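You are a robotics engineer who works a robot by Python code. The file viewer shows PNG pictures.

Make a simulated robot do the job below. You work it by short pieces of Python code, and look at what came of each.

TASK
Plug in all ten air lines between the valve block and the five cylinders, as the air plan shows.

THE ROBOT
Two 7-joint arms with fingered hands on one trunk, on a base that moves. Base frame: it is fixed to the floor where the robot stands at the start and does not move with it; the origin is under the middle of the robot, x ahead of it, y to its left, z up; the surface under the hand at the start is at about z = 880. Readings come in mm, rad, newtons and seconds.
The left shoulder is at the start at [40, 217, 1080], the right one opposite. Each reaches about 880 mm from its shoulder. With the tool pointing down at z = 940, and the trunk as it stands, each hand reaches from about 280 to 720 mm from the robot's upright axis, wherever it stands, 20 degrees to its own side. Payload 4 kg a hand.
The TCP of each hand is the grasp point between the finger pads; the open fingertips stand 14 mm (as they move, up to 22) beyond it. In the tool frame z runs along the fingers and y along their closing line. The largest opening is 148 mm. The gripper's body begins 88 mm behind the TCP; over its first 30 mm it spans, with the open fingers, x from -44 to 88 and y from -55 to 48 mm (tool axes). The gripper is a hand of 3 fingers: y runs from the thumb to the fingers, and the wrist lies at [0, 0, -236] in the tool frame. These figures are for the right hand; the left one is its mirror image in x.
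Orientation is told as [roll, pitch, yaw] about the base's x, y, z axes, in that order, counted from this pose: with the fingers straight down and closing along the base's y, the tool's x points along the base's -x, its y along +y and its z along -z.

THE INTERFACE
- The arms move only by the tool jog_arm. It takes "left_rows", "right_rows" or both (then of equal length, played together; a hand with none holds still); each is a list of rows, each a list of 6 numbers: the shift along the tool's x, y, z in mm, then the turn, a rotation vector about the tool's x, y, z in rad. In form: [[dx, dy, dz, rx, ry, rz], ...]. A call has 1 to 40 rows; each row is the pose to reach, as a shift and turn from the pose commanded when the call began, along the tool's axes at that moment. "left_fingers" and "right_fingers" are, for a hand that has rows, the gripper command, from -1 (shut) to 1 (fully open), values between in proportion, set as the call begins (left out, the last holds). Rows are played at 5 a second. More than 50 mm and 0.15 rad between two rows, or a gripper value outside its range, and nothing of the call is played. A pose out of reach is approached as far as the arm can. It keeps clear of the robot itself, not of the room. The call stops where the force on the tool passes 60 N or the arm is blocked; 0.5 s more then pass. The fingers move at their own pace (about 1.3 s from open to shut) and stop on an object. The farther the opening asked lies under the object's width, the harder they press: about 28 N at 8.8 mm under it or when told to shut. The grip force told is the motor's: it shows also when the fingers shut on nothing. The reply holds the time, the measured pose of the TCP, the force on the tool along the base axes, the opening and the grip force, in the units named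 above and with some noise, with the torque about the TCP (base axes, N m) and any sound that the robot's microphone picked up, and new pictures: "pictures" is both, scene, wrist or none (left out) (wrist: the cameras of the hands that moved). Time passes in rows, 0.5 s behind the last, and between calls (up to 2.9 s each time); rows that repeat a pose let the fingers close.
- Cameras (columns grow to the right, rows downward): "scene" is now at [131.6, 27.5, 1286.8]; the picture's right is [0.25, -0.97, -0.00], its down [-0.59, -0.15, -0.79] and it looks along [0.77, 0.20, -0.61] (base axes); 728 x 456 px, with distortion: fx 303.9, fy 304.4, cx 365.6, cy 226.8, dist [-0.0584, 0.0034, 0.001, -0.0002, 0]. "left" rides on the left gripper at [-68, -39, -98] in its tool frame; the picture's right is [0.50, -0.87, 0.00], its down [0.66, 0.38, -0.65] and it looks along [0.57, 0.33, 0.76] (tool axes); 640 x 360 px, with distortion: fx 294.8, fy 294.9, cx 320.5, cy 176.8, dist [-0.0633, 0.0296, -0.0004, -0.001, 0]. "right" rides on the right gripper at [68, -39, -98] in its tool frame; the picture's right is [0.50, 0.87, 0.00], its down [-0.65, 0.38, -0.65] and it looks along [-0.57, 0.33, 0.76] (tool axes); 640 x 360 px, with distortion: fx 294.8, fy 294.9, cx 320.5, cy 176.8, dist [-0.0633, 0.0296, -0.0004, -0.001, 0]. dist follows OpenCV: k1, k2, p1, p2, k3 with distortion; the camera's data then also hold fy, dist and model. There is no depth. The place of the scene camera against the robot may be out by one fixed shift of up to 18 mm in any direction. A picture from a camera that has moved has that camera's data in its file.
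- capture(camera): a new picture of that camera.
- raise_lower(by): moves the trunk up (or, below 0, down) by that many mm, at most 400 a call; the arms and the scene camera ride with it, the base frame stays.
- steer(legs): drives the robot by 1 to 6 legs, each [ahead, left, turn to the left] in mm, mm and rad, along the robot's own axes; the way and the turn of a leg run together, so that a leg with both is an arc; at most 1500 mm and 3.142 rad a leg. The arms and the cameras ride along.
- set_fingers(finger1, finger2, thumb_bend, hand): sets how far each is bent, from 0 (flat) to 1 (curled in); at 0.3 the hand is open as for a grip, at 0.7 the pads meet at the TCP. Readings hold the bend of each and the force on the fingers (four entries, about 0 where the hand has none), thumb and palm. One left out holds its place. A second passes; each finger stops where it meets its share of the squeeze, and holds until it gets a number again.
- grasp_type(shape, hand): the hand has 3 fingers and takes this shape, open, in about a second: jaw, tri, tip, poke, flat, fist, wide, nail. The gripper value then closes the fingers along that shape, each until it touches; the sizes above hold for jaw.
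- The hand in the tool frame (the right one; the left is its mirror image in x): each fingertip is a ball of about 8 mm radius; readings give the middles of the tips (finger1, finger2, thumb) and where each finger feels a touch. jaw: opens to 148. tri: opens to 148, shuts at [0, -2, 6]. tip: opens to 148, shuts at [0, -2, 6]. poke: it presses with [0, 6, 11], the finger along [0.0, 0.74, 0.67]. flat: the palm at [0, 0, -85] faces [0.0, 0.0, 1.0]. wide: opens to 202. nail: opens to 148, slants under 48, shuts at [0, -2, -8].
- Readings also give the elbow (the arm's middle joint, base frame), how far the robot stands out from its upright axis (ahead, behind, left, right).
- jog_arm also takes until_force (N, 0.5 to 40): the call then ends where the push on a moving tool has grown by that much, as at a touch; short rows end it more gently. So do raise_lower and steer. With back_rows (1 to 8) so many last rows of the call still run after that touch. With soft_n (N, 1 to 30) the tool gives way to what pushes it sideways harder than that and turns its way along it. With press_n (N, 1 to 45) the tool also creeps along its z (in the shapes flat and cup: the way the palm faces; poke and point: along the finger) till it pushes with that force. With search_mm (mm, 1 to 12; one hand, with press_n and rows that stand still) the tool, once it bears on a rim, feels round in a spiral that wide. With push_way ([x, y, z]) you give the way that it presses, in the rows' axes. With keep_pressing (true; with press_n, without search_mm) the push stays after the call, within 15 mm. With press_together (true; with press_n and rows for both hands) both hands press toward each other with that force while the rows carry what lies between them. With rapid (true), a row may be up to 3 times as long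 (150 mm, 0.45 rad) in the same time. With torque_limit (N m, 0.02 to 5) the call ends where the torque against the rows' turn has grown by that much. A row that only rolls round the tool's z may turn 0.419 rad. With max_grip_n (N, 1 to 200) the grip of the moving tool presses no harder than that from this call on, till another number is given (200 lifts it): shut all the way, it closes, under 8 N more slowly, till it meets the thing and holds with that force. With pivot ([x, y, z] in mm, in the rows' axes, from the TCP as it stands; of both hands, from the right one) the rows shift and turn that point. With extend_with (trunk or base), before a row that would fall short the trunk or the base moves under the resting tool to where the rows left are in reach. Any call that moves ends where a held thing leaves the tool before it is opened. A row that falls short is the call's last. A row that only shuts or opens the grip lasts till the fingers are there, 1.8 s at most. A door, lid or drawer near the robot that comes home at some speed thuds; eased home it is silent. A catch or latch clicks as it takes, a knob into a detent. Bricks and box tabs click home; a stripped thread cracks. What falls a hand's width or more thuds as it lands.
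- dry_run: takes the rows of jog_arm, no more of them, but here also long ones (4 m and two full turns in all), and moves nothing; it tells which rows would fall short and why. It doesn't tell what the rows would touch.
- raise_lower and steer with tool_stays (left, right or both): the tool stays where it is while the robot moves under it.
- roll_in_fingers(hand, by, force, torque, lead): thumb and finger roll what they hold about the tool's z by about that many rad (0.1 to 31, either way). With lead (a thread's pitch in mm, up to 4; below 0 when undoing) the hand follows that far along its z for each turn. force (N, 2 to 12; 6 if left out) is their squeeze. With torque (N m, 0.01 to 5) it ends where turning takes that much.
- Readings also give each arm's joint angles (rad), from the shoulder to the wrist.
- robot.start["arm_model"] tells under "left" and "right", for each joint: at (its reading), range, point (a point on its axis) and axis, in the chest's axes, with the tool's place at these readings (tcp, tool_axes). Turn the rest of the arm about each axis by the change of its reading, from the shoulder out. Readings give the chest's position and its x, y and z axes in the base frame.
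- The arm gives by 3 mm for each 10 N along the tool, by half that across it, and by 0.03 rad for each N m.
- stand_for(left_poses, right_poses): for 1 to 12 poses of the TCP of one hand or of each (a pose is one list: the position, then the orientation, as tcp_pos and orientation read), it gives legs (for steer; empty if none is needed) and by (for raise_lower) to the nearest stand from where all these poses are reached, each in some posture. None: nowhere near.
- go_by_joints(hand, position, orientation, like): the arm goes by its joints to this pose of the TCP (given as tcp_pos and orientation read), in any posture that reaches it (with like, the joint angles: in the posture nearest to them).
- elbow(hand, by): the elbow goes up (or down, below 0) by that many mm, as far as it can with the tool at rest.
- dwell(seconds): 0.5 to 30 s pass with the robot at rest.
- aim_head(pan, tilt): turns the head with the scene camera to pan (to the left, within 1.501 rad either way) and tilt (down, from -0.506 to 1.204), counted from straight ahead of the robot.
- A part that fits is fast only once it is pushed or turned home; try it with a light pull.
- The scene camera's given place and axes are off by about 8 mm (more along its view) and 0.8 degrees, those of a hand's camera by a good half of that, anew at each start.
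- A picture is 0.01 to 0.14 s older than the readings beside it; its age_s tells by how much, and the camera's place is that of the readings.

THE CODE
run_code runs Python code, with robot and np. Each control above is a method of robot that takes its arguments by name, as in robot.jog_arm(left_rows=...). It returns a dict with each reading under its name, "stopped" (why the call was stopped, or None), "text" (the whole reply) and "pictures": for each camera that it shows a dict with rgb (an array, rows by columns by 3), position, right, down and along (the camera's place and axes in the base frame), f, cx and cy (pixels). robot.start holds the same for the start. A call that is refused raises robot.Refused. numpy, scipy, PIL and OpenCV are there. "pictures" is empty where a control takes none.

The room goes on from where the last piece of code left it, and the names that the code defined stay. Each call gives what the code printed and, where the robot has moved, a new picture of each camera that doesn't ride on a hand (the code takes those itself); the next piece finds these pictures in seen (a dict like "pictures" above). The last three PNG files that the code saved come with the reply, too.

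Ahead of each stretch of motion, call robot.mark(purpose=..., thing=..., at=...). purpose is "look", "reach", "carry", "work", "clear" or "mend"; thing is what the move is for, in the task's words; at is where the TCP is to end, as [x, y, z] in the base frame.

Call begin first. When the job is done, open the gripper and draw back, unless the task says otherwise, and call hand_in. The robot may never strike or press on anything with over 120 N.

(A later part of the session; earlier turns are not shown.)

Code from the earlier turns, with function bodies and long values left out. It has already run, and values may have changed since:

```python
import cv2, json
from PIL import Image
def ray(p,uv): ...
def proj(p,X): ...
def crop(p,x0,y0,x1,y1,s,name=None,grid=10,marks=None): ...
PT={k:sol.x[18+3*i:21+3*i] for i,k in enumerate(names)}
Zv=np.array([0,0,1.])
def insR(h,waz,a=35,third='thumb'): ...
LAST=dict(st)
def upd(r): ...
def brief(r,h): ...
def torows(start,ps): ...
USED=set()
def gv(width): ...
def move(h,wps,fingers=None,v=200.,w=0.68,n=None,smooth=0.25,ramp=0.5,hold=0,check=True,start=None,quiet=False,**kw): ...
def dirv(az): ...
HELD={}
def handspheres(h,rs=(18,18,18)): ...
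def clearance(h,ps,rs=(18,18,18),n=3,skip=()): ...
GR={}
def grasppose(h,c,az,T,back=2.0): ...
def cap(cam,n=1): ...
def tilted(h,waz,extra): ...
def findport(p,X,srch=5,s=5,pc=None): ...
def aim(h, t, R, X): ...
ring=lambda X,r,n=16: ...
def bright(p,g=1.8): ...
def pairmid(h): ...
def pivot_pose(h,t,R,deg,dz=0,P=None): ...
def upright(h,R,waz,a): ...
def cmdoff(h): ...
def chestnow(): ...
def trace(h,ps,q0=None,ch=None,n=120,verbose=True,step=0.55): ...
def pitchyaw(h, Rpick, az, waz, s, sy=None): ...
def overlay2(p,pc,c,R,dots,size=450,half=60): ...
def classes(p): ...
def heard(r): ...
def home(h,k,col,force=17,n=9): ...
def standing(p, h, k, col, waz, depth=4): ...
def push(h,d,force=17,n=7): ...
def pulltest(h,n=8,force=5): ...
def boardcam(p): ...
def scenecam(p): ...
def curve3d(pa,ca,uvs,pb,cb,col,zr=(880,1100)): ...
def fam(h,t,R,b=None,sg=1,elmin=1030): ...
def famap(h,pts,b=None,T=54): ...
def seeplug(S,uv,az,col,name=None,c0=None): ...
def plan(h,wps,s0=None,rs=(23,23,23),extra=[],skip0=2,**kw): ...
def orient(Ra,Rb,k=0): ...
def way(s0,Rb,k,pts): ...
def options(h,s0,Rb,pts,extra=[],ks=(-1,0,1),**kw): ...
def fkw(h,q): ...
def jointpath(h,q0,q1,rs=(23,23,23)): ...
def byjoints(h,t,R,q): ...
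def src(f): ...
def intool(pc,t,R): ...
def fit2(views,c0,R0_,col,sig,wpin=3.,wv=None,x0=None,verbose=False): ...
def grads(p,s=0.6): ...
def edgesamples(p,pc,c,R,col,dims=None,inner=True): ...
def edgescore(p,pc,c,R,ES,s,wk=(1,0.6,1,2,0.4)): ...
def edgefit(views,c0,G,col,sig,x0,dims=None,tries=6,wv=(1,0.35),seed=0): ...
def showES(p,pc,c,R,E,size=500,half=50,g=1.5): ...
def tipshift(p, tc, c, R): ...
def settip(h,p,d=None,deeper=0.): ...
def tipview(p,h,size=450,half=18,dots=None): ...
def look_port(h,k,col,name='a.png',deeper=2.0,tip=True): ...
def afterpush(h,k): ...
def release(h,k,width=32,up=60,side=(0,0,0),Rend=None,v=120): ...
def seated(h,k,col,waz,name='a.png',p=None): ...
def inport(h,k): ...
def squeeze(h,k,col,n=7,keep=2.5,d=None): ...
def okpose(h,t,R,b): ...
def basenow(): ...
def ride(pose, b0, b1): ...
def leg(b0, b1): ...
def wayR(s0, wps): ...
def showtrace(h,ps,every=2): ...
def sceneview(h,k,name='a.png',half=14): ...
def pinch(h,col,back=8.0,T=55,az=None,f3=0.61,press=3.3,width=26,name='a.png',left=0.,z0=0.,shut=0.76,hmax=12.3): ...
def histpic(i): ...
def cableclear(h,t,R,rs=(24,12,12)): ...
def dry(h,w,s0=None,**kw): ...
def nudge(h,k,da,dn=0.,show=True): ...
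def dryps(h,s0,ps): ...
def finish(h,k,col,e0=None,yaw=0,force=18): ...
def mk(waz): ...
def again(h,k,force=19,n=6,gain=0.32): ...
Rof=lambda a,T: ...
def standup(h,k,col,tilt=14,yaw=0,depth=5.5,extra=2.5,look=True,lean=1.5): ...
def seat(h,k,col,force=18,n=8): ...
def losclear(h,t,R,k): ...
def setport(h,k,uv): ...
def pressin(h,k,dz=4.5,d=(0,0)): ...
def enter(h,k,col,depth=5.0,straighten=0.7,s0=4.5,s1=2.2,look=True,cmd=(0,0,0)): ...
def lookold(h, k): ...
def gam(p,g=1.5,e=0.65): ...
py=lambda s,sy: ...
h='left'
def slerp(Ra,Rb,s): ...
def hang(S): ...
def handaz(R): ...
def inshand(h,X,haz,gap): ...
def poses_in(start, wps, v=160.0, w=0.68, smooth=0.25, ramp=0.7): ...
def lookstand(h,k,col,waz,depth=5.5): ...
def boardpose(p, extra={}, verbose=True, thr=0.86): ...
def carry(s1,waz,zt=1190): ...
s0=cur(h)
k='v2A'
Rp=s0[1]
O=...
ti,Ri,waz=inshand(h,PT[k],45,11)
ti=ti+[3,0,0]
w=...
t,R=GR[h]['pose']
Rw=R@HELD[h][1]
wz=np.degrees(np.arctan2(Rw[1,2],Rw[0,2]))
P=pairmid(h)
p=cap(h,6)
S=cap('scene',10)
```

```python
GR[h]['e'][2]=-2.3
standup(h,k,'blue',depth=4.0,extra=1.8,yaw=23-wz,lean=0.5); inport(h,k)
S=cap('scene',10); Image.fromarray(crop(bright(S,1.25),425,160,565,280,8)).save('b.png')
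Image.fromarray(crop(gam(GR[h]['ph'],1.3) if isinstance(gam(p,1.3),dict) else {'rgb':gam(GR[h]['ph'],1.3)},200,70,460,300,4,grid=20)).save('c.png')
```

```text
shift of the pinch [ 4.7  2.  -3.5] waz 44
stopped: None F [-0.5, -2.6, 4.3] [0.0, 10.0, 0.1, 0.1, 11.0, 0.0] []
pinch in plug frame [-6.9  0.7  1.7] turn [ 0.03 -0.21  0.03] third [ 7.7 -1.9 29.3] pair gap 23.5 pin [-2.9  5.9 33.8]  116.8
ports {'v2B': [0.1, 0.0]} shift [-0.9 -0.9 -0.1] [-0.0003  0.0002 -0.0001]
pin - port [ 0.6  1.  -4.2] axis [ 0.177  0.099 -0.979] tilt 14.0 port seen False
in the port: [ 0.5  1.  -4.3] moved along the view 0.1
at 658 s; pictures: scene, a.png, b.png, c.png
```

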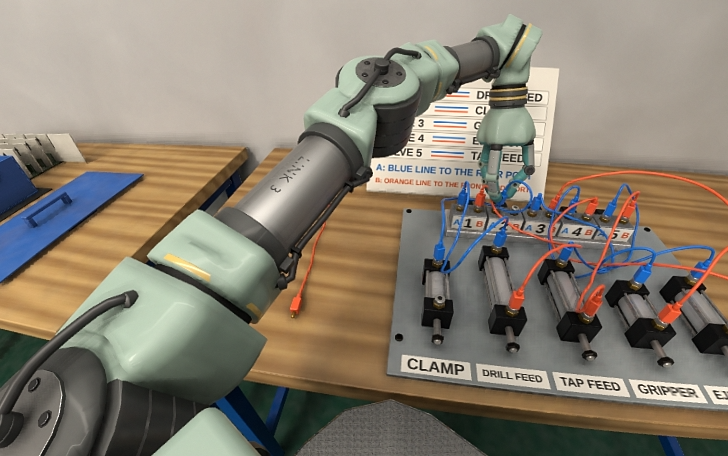

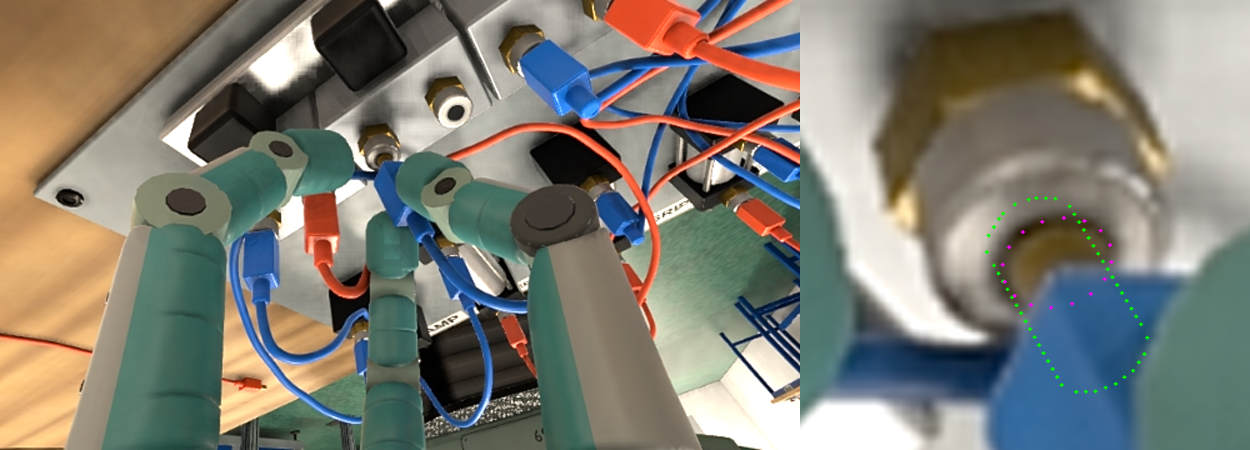

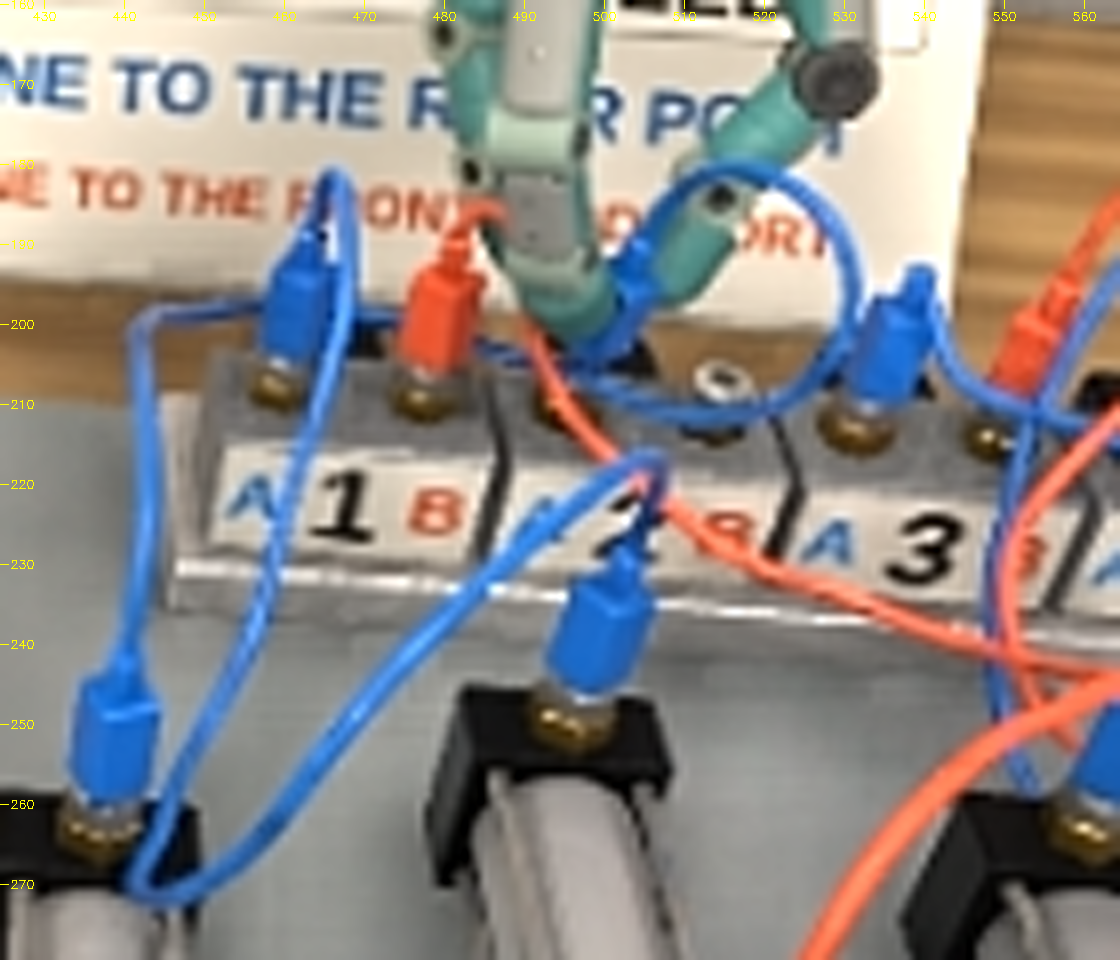

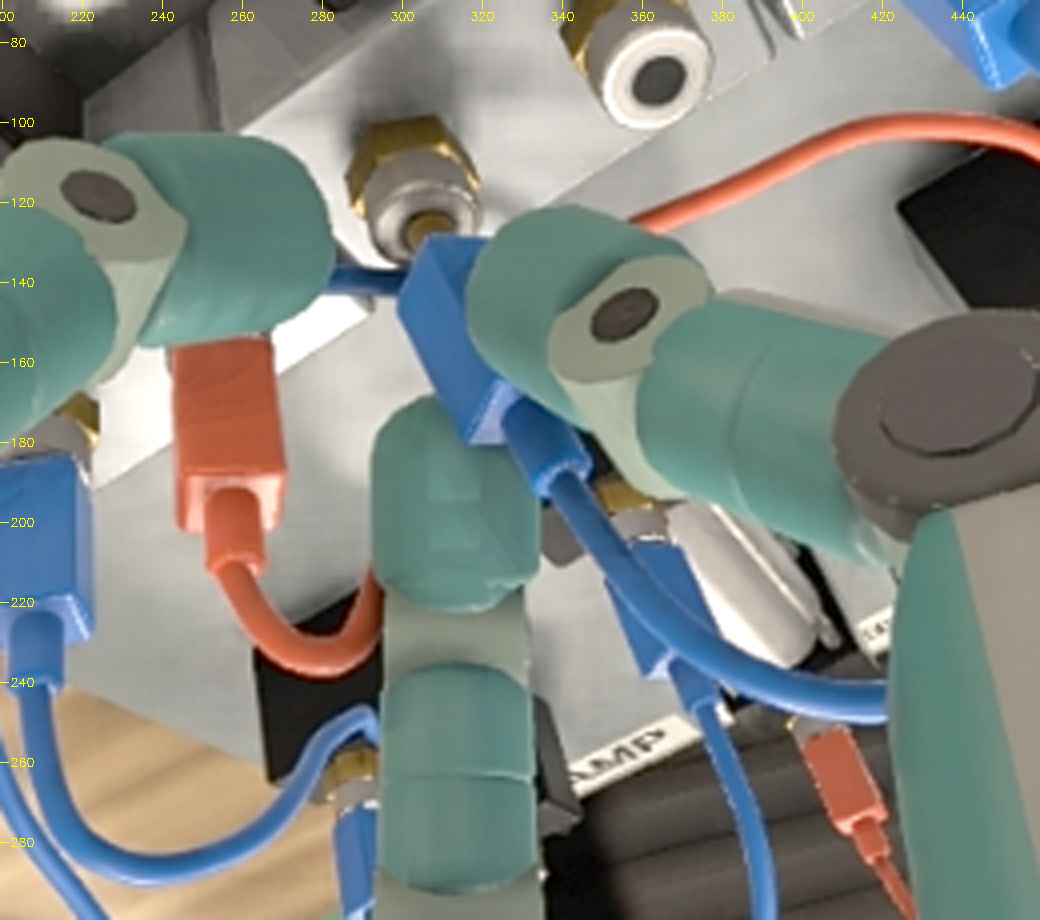

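```python
squeeze(h,k,'blue',n=6,d=np.array([2.6,1.0]))
tp=np.array(LAST['left_fingertips']); print('pair gap',np.linalg.norm(tp[1]-tp[2]).round(1))
S=cap('scene',10); Image.fromarray(crop(bright(S,1.25),465,175,545,235,10)).save('b.png')
```

```text
pinch - port [-5.1 -2.4 27.1] shift [2.6 1. ] 1.1
stopped: None F [-0.6, -0.6, 0.5] [10.8, 13.4, 0.0, 0.0, 12.6, 0.1] [[-1.4, 1.3, 5.0], [15.2, 7.7, 6.3], [0.2, -9.8, 5.9]] []
tips - port [[10.6, 0.7, 25.2], [-5.1, 9.1, 26.5], [7.6, -10.1, 26.0]] cmd [1.  2.  2.3]
pair gap 23.1
at 660 s; pictures: scene, a.png, b.png
```

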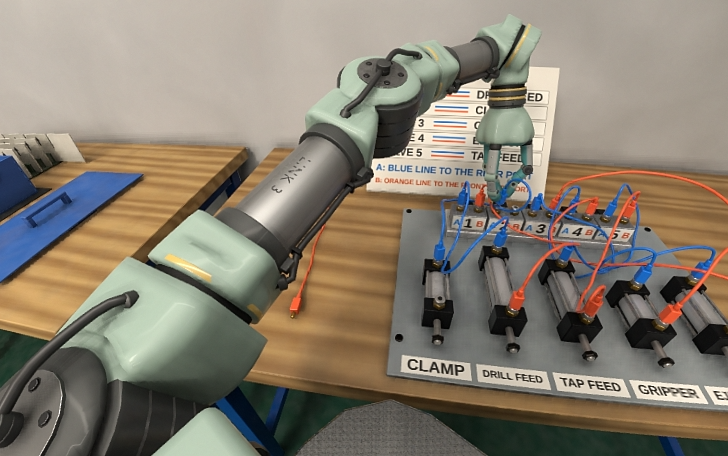

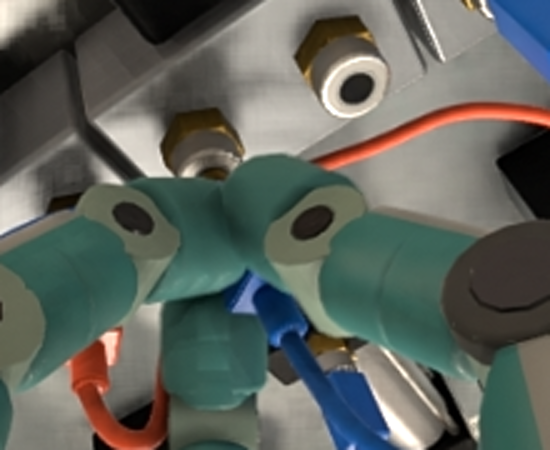

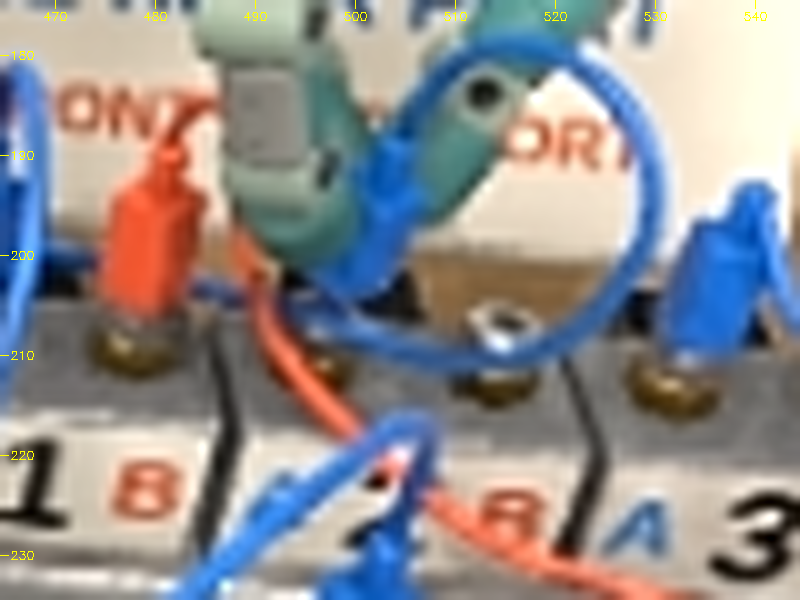

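```python
r=push(h,[0,-0.3,0],19,8); afterpush(h,k)
if heard(r): USED.add(k)
```

```text
stopped: None t 661.7 dz -4.4 F [3.8, 0.3, 18.4] [27.4, 25.1, 0.1, 0.1, 26.4, 0.0] []
tips - port [[11.5, 1.0, 21.1], [-1.8, 11.5, 22.3], [10.1, -8.6, 22.1]] cmd [ -0.2   1.2 -10. ]
at 662 s; pictures: scene, a.png
```

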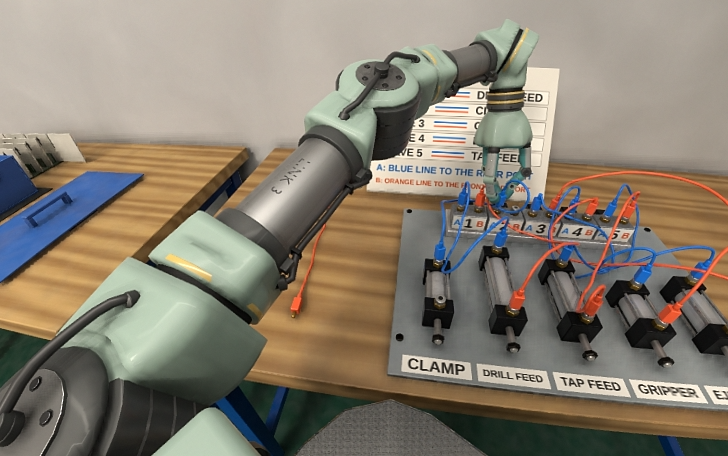

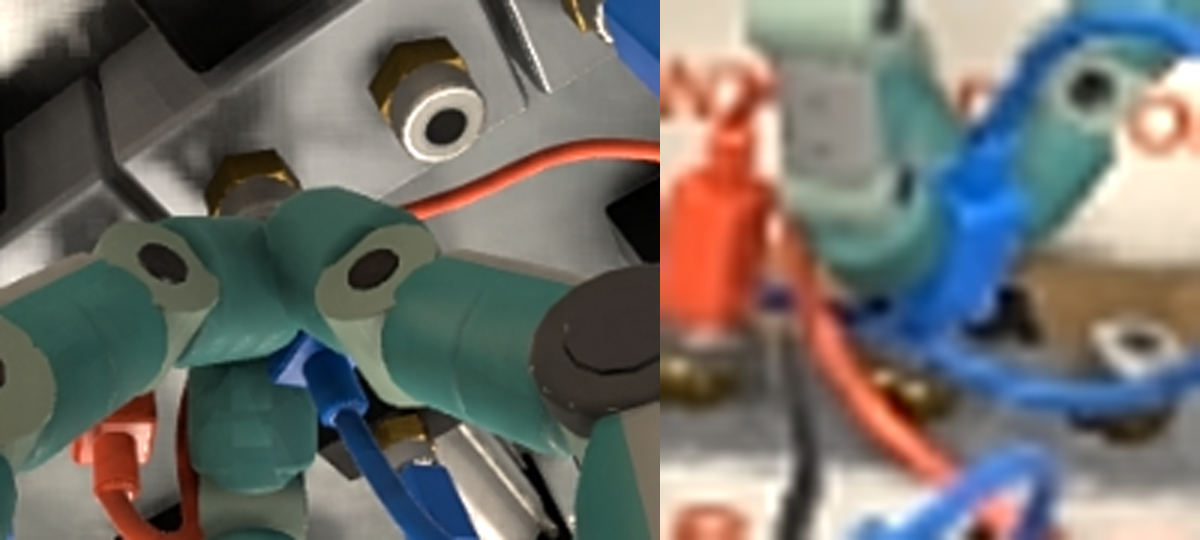

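```python
t,R=GR[h]['pose']; off=cmdoff(h); P=np.array([0,0,6.]); Pw=t+R@P; print((Pw-PT[k]).round(1),off.round(1),handaz(R))
Rv=insR(h,23,6,'f1'); X=PT[k]
way_=[(Pw+[0,0,0.5],R),(Pw+[-1,0,0.5],R),(X+[1,1,21],slerp(R,Rv,0.5)),(X+[-4,1,18],Rv),(X+[-6,1.5,12],Rv),(X+[-7,2,6],Rv),(X+[-9,2.5,3.5],Rv),(X+[-9,2.5,5],Rv),(X+[-6,1.5,13],Rv),(X+[-2,0.5,20],Rv),(X+[0,0,22],Rv)]
ps=[(a-b@P,b) for a,b in way_]
nm,PP,rad=handspheres(h,(24,24,24)); nm=np.array(nm)
for t_,R_ in ps:
    Q=t_+PP@R_.T; d=np.linalg.norm(Q[:,None]-(X+np.outer(np.arange(-8,28,3),Zv))[None],axis=2).min(1)-rad
    tp=t_+np.array([[-0.866*24,12,6],[0.866*24,12,6],[0,-24,6]])@R_.T-X
    print(round(d.min(),1),nm[d.argmin()],tp.round().tolist(),clearance(h,[(t_,R_)],(24,24,24),2,skip=('port v2A',)))
rows=torows((t+off,R),ps); print(robot.dry_run(left_rows=rows)['text'].split('\n')[0])
```

```text
[10.2  0.3 19.6] [ -0.2   1.2 -10. ] 26.170660849728794
8.2 f2 [[32.0, 9.0, 14.0], [-9.0, 15.0, 23.0], [8.0, -23.0, 23.0]] [(2.0, 'plug v1B', 'f2', 0), (14.8, 'port v2B', 'th', 0)]
8.8 f2 [[31.0, 9.0, 14.0], [-10.0, 15.0, 23.0], [7.0, -23.0, 23.0]] [(2.6, 'plug v1B', 'f2', 0), (14.7, 'port v2B', 'th', 0)]
13.8 th [[23.0, 10.0, 17.0], [-18.0, 16.0, 23.0], [-2.0, -23.0, 23.0]] [(9.0, 'plug v1B', 'f2', 0), (14.6, 'port v2B', 'th', 0)]
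11.7 f1 [[18.0, 10.0, 15.0], [-23.0, 15.0, 19.0], [-7.0, -23.0, 19.0]] [(9.2, 'plug v1B', 'f1', 0), (10.6, 'port v2B', 'th', 0)]
10.3 f1 [[16.0, 11.0, 9.0], [-25.0, 16.0, 13.0], [-9.0, -22.0, 13.0]] [(4.9, 'port v2B', 'th', 0), (7.9, 'plug v1B', 'f1', 0)]
9.8 f1 [[15.0, 11.0, 3.0], [-26.0, 16.0, 7.0], [-10.0, -22.0, 7.0]] [(-0.4, 'port v2B', 'th', 0), (7.0, 'plug v1B', 'f1', 0)]
8.6 f1 [[13.0, 12.0, 1.0], [-28.0, 17.0, 5.0], [-12.0, -21.0, 5.0]] [(-1.6, 'port v2B', 'th', 0), (6.0, 'plug v1B', 'f1', 0)]
8.6 f1 [[13.0, 12.0, 2.0], [-28.0, 17.0, 6.0], [-12.0, -21.0, 6.0]] [(-0.6, 'port v2B', 'th', 0), (6.0, 'plug v1B', 'f1', 0)]
10.3 f1 [[16.0, 11.0, 10.0], [-25.0, 16.0, 14.0], [-9.0, -22.0, 14.0]] [(5.8, 'port v2B', 'th', 0), (7.9, 'plug v1B', 'f1', 0)]
13.3 f1 [[20.0, 10.0, 17.0], [-21.0, 15.0, 21.0], [-5.0, -23.0, 21.0]] [(10.7, 'plug v1B', 'f1', 0), (12.5, 'port v2B', 'th', 0)]
14.9 f1 [[22.0, 9.0, 19.0], [-19.0, 14.0, 23.0], [-3.0, -24.0, 23.0]] [(10.5, 'plug v1B', 'f2', 0), (14.5, 'port v2B', 'th', 0)]
every row is in reach
at 662 s; pictures: scene
```

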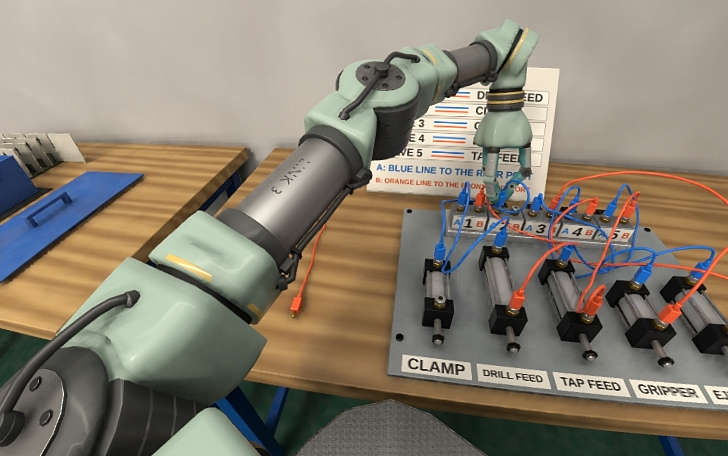

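```python
Rv=insR(h,11,4,'f1'); Re=insR(h,22,5,'f1')
way_=[(Pw+[0,0,0.5],R),(Pw+[-2,0,0.5],R),(X+[2,0.5,20],slerp(R,Rv,0.4)),(X+[0,1,16],slerp(R,Rv,0.8)),(X+[-2,2,10],Rv),(X+[-4.5,3,5],Rv),(X+[-7,3,3],Rv),(X+[-7,3,2],Rv),(X+[-6,2.5,9],Rv),(X+[-3,1,17],slerp(Rv,Re,0.5)),(X+[0,0,20.5],Re)]
ps=[(a-b@P,b) for a,b in way_]
nm,PP,rad=handspheres(h,(22,22,22)); nm=np.array(nm)
for t_,R_ in ps:
    Q=t_+PP@R_.T; d=np.linalg.norm(Q[:,None]-(X+np.outer(np.arange(-8,28,3),Zv))[None],axis=2).min(1)-rad
    tp=t_+np.array([[-0.866*22,11,6],[0.866*22,11,6],[0,-22,6]])@R_.T-X
    print(round(d.min(),1),nm[d.argmin()],tp.round().tolist(),clearance(h,[(t_,R_)],(22,22,22),2,skip=('port v2A',)))
rows=torows((t+off,R),ps); d=robot.dry_run(left_rows=rows)['text'].split('\n')[0]; print(d); assert d.startswith('every')
robot.mark(purpose='mend',thing='strand of the blue line caught under its plug in valve port 2A',at=ps[-1][0].round().tolist())
r=upd(robot.jog_arm(left_rows=rows,left_fingers=gv(28))); brief(r,h)
lookstand(h,k,'blue',22,depth=8)
S=cap('scene',10); Image.fromarray(crop(bright(S,1.25),465,175,545,235,10)).save('c.png')
```

```text
6.4 f2 [[30.0, 9.0, 15.0], [-7.0, 14.0, 23.0], [8.0, -21.0, 23.0]] [(2.4, 'plug v1B', 'f2', 0), (15.0, 'port v2B', 'th', 0)]
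7.4 f2 [[28.0, 9.0, 15.0], [-9.0, 14.0, 23.0], [6.0, -21.0, 23.0]] [(3.3, 'plug v1B', 'f2', 0), (14.8, 'port v2B', 'th', 0)]
11.9 f2 [[23.0, 7.0, 16.0], [-14.0, 15.0, 22.0], [-2.0, -21.0, 22.0]] [(5.7, 'plug v1B', 'f2', 0), (13.9, 'port v2B', 'th', 0)]
12.0 th [[21.0, 6.0, 14.0], [-15.0, 17.0, 17.0], [-6.0, -20.0, 17.0]] [(5.5, 'plug v1B', 'f2', 0), (9.4, 'port v2B', 'th', 0)]
11.6 f1 [[20.0, 6.0, 8.0], [-16.0, 19.0, 11.0], [-9.0, -19.0, 11.0]] [(4.1, 'port v2B', 'th', 0), (5.7, 'plug v1B', 'f2', 0)]
9.5 f1 [[17.0, 7.0, 3.0], [-19.0, 20.0, 6.0], [-12.0, -18.0, 6.0]] [(1.6, 'port v2B', 'th', 0), (7.3, 'plug v1B', 'f2', 0)]
7.2 f1 [[15.0, 7.0, 1.0], [-21.0, 20.0, 4.0], [-14.0, -18.0, 4.0]] [(1.5, 'port v2B', 'th', 0), (6.8, 'valves', 'f1', 0)]
7.2 f1 [[15.0, 7.0, 0.0], [-21.0, 20.0, 3.0], [-14.0, -18.0, 3.0]] [(1.2, 'port v2B', 'th', 0), (5.8, 'valves', 'f1', 0)]
7.9 f1 [[16.0, 7.0, 7.0], [-20.0, 19.0, 10.0], [-13.0, -18.0, 10.0]] [(4.2, 'port v2B', 'th', 0), (8.8, 'plug v1B', 'f2', 0)]
10.4 f1 [[18.0, 7.0, 15.0], [-19.0, 16.0, 18.0], [-8.0, -20.0, 18.0]] [(9.2, 'plug v1B', 'f2', 0), (9.9, 'port v2B', 'th', 0)]
12.9 f1 [[20.0, 8.0, 19.0], [-17.0, 14.0, 21.0], [-3.0, -22.0, 21.0]] [(9.8, 'plug v1B', 'f2', 0), (13.1, 'port v2B', 'th', 0)]
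every row is in reach
stopped: None | t 664.5 | chest [151.9, 465.2, 1085.4]
tcp_pos [753.6, 240.9, 977.8]; orientation [-0.036, 0.085, -0.145]; ft_force [0.4, 0.9, 0.4]; wrist_torque [0.03, -0.02, 0.01]; grip_width 29.1; gripper_force 0.1; bend [0.63, 0.62, 0.62]; finger forces [0.0, 0.0, 0.0, 0.0, 0.1, 0.1]; fingertips [[-18.1, 9.3, 6.1], [19.1, 10.7, 6.0], [-0.8, -21.6, 5.5]]; joint angles [1.894, 0.269, -1.878, 0.84, -1.772, 2.002, -1.243]; elbow [627.4, 490.2, 1193.1]
  * left joints allow a turn about the tool's z of: [1.745, -4.363]
ports {'c1f': [0.1, 0.0], 'v2B': [-0.0, 0.0]} shift [-0.9 -0.6  0.1] [0.0003 0.0004 0.0006]
plug - port [ 2.2 -2.8 20.6] axis [ 0.03  0.05 -1.  ] pin [ 2.9 -1.6 -3.1] {'x': [-4.9, -3.46, 1.0, 0.05, -0.05, 0.04], 'n': '', 'rms': 198.4}
tips - port [[17.4, 4.4, 19.1], [-19.1, 11.2, 22.3], [-4.0, -23.6, 22.3]]
at 664 s; pictures: scene, a.png, b.png, c.png
```

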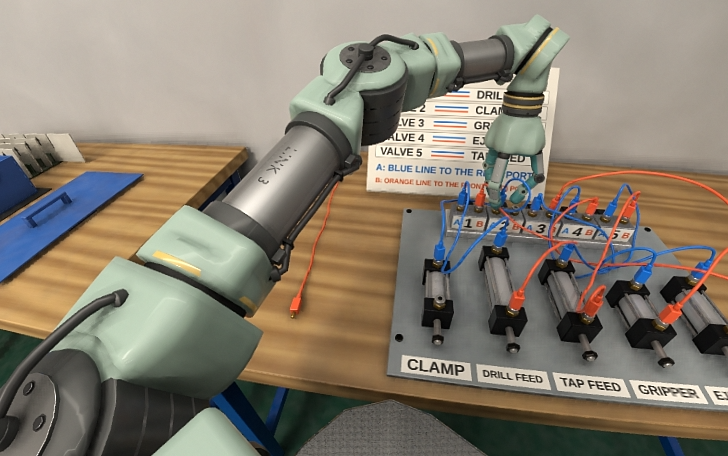

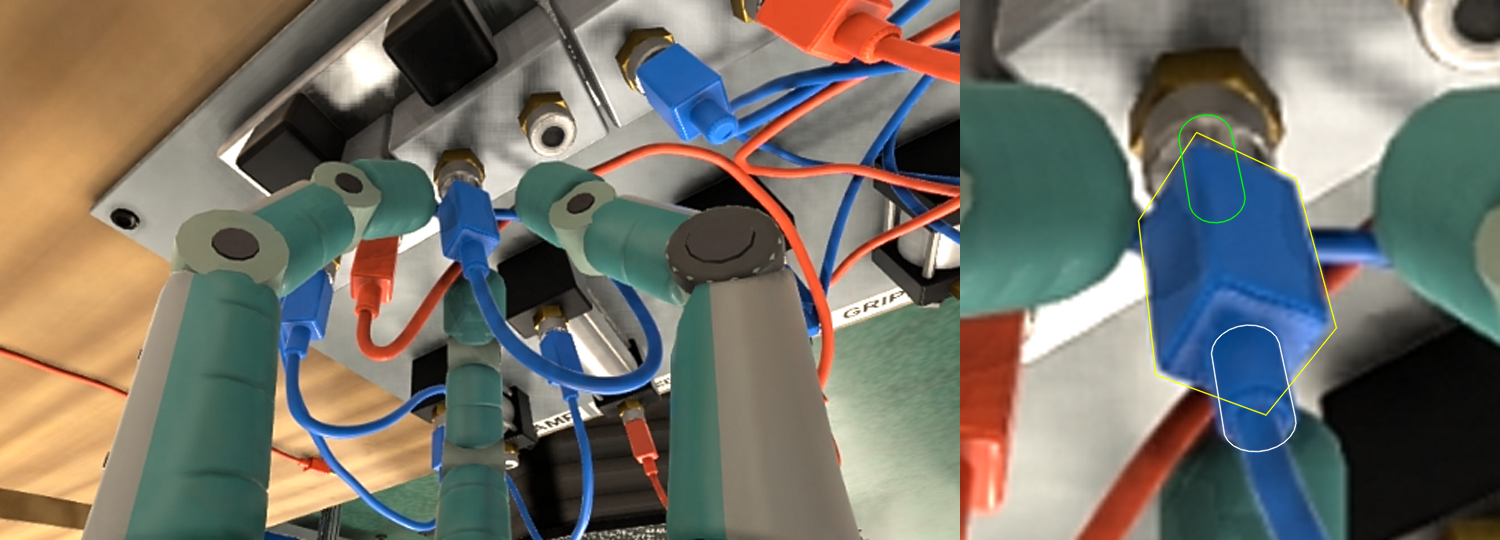

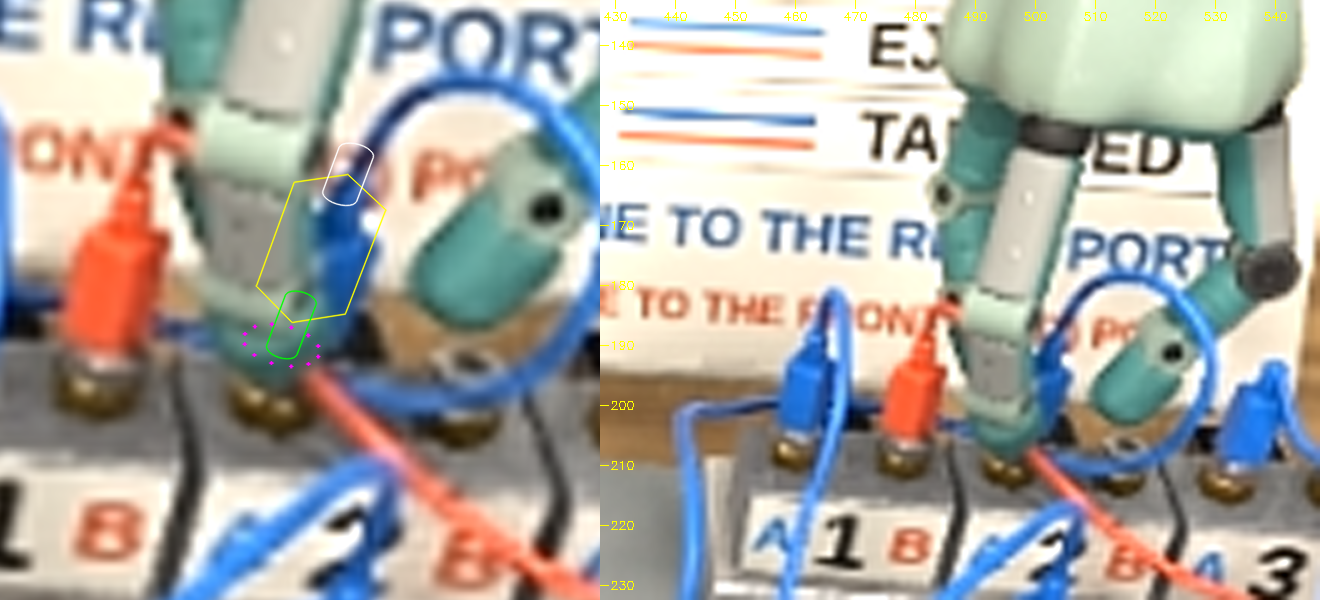

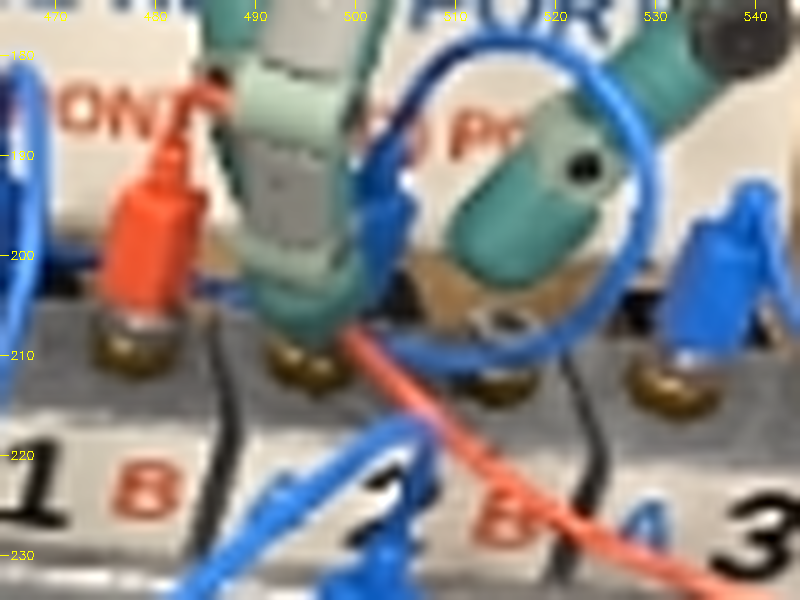

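```python
ph=GR[h]['ph']; pch=boardcam(ph); pcs=scenecam(S)
def cross(hp,sp,zr=(935,1040)):
    sp=np.vstack([np.linspace(a,b,30) for a,b in zip(sp[:-1],sp[1:])]); out=[]
    for uv in hp:
        zs=np.arange(*zr,0.25); v=ray(pch,np.array(uv,float))[0]; X=pch['position']+v*((zs-pch['position'][2])/v[2])[:,None]; d=np.linalg.norm(proj(pcs,X)[:,None]-sp[None],axis=2).min(1)
        out.append(((X[d.argmin()]-PT[k]).round(1).tolist(),round(d.min(),1)))
    return out
print('orange',cross(np.array([(400,345),(420,315),(440,285),(457,268),(503,226),(515,215),(600,170)])/1.5,np.array([(486,185),(489,190),(494,199),(499.5,208),(506,216),(515,224),(525,229)])))
print('blue',cross(np.array([(436,214),(500,214),(515,215)])/1.5,np.array([(484,203.3),(489,204.3),(496,207),(504,209.5),(510,210.5),(518,210)])))
```

```text
orange [([-4.8, 29.6, 43.9], 0.1), ([-6.2, 23.2, 35.4], 0.1), ([-7.9, 16.6, 26.2], 0.2), ([-10.9, 11.8, 19.7], 0.1), ([-19.4, -2.8, 2.4], 0.0), ([-21.4, -7.3, -1.8], 0.1), ([-35.7, -38.5, -16.3], 2.5)]
blue [([-1.2, 11.9, 0.7], 0.1), ([-14.9, -4.9, 1.9], 0.1), ([-18.1, -8.8, 2.7], 0.1)]
at 664 s; pictures: none, as the robot has not moved
```

```python
t,R=GR[h]['pose']; Rn=insR(h,52,5,'f1'); Pw=t+R@P; B=X+[0.3,-0.5,22]
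ps=[(Pw+(B-Pw)*s-slerp(R,Rn,s)@P,slerp(R,Rn,s)) for s in (0.12,0.38,0.65,0.9,1)]
print(clearance(h,ps,(22,22,22),2,skip=('port v2A',)))
r=upd(robot.jog_arm(left_rows=torows((t,R),ps))); print(r['stopped'],r['left_ft_force'],r['left_finger forces'])
p=cap(h,5); t,R=boardpose(p); Pw=t+R@P; print((Pw-X).round(1))
Image.fromarray(cv2.resize(bright(p,1.2)['rgb'][60:260,190:450],None,fx=3,fy=3,interpolation=cv2.INTER_CUBIC)).save('b.png')
d=np.clip(B-Pw,-2.5,2.5)
r=upd(robot.jog_arm(left_rows=torows((t,R),[(t+d,R)]*5),left_fingers=-1)); print(r['stopped'],'F',r['left_ft_force'],r['left_finger forces'],r['left_fingertips'],heard(r))
afterpush(h,k)
```

```text
[(0.5, 'plug v1B', 'f1', 4), (13.2, 'port v2B', 'th', 0)]
None [0.4, 0.0, -0.5] [0.1, 0.0, 0.0, 0.0, 0.0, 0.0]
ports {} shift [-0.9 -0.6  0.1] [0. 0. 0.]
[ 0.1  0.7 22.2]
None F [-0.1, 0.5, -1.6] [15.9, 16.6, 0.1, 0.1, 15.5, 0.0] [[-11.2, 4.7, 5.5], [11.9, 5.6, 4.8], [-0.4, -10.6, 3.8]] []
tips - port [[10.1, 8.0, 19.9], [-11.6, 0.2, 22.2], [5.9, -10.1, 23.0]] cmd [ 0.2 -0.8  1.1]
at 669 s; pictures: scene, b.png, a.png
```

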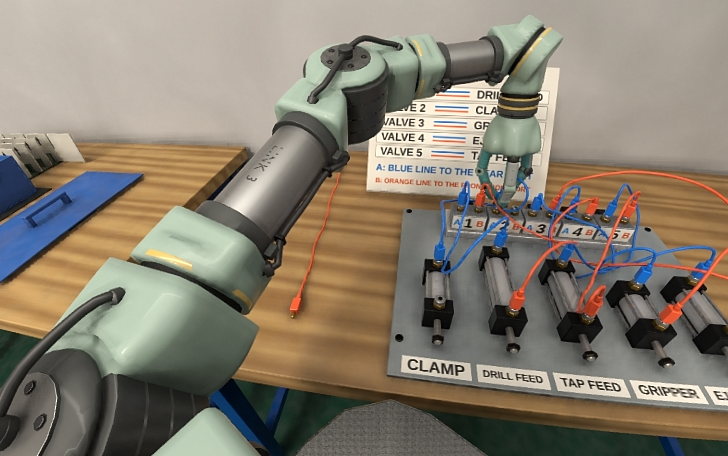

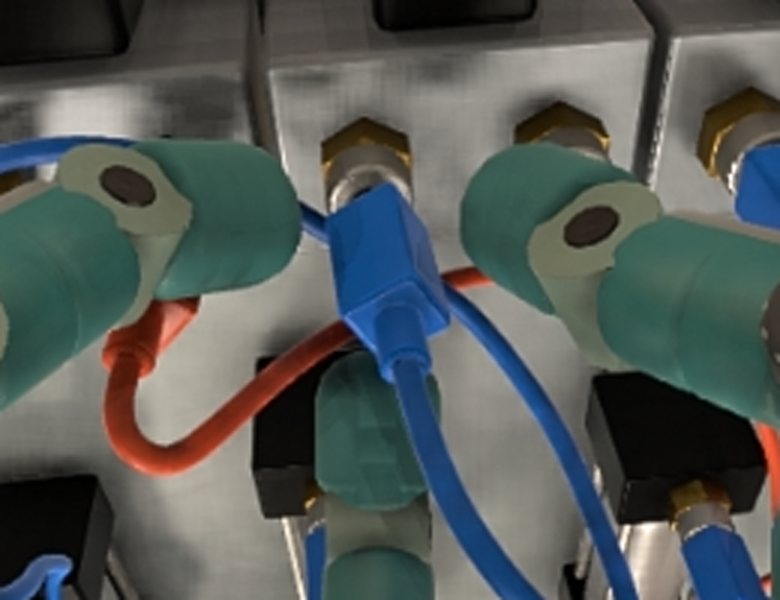

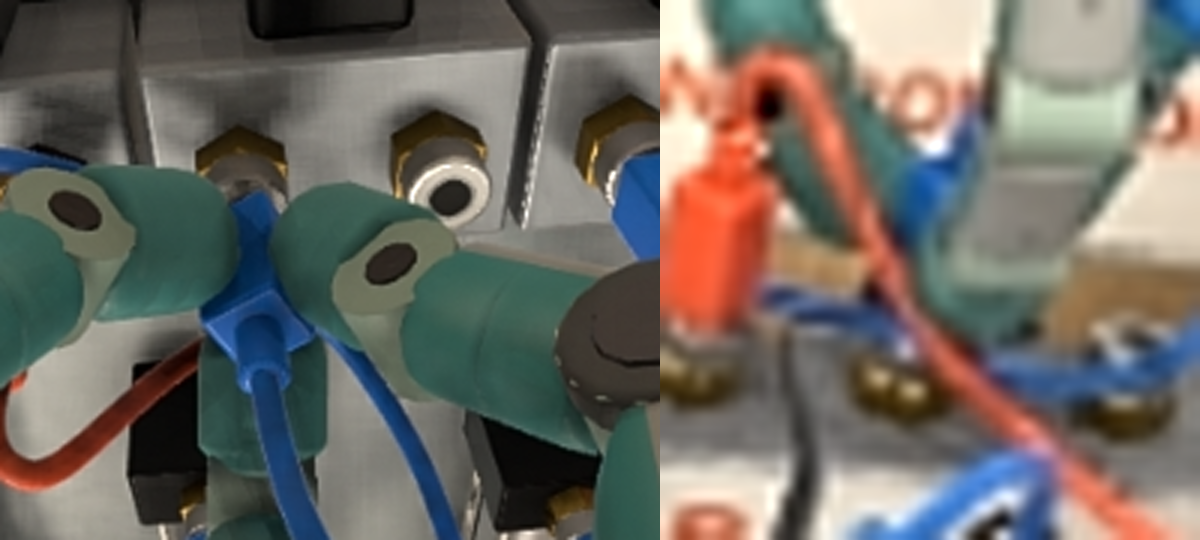

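```python
r=push(h,[-0.6,0.3,0],19,7); afterpush(h,k)
if heard(r): USED.add(k)
```

```text
stopped: None t 670.3 dz -6.8 F [1.9, 1.5, 17.8] [26.7, 24.0, 0.0, 0.1, 26.1, 0.1] ['heard: snap']
tips - port [[9.8, 8.0, 13.0], [-12.0, 0.1, 14.7], [5.4, -9.7, 15.3]] cmd [  0.4  -0.3 -10.9]
at 670 s; pictures: scene, a.png
```

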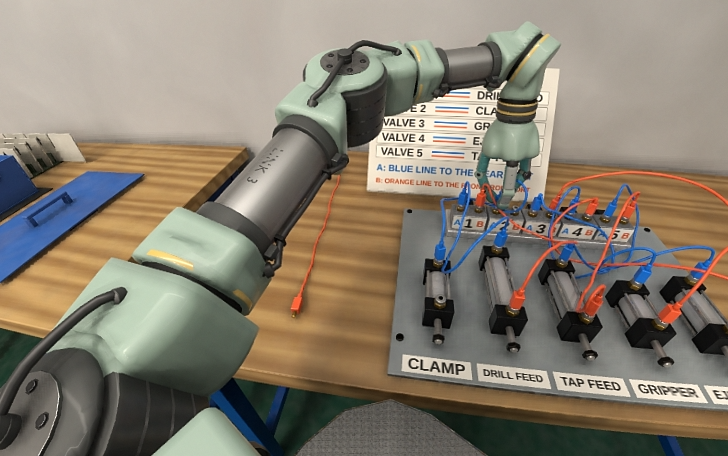

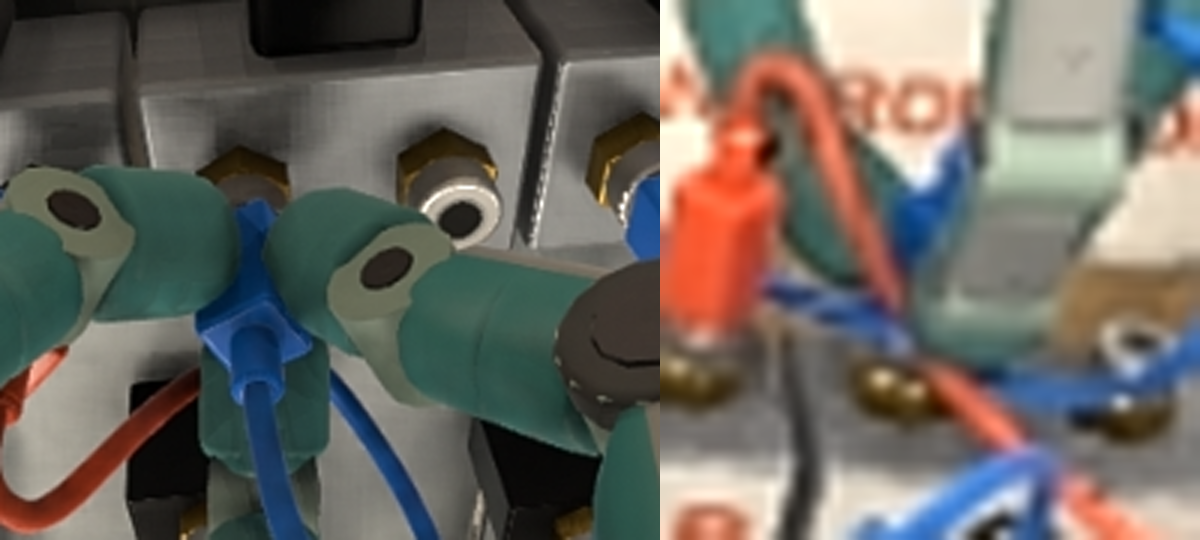

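```python
robot.mark(purpose='clear',thing='blue line plug in valve port 2A',at=[762,250,1075])
r=release(h,k,width=24,up=105,side=(8,4,0))
PV=cap(h,6); seated(h,k,'blue',22,p=PV)
SV=cap('scene',10); c,az=seeplug(SV,(297,303),178,'orange'); az%=360
Image.fromarray(crop(bright(SV,1.2),415,150,615,320,6)).save('b.png')
azs=(0,15,30,45,60,75,90); print(' '*10+''.join('%11d'%a for a in azs))
for x,y in ((860,585),(800,590),(740,590),(680,600),(700,670)):
    print('%4d %4d '%(x,y)+''.join(' %5.2f/%4.1f'%(fam(h,*grasppose(h,np.array([x,y,0.]),a,50),None,1,1010)[0],fam(h,*grasppose(h,np.array([x,y,0.]),a,50),None,-1,1010)[0]) for a in azs))
```

```text
stopped: None t 673.7 F [0.1, -0.1, -0.4] [0.1, 0.0, 0.0, 0.1, 0.1, 0.0] []
gap under the plug [0.1 0.2 2.3] {'x': [-2.31, 0.16, 0.13, -0.12, -0.02, -0.01], 'n': '', 'rms': 83.3}
plug [556.6 594.2 885.5] az 177.9 74.2
                    0         15         30         45         60         75         90
 860  585  -1.00/ 0.1  0.00/ 0.2  0.07/ 0.5  0.18/ 0.6  0.25/ 0.5  0.29/ 0.4  0.30/ 0.4
 800  590  -1.00/ 0.1 -1.00/ 0.2  0.04/ 0.4  0.11/ 0.4  0.19/ 0.4  0.25/ 0.4  0.29/ 0.3
 740  590  -1.00/-1.0 -1.00/ 0.0  0.01/ 0.1  0.13/ 0.3  0.19/ 0.3  0.24/ 0.3  0.29/ 0.2
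 680  600  -1.00/-1.0 -1.00/-1.0 -1.00/-1.0  0.09/ 0.1  0.22/ 0.3  0.28/ 0.2  0.29/ 0.2
 700  670  -1.00/-1.0 -1.00/-1.0 -1.00/-1.0 -1.00/ 0.1  0.05/ 0.2  0.16/ 0.2  0.17/ 0.2
at 674 s; pictures: scene, a.png, b.png
```

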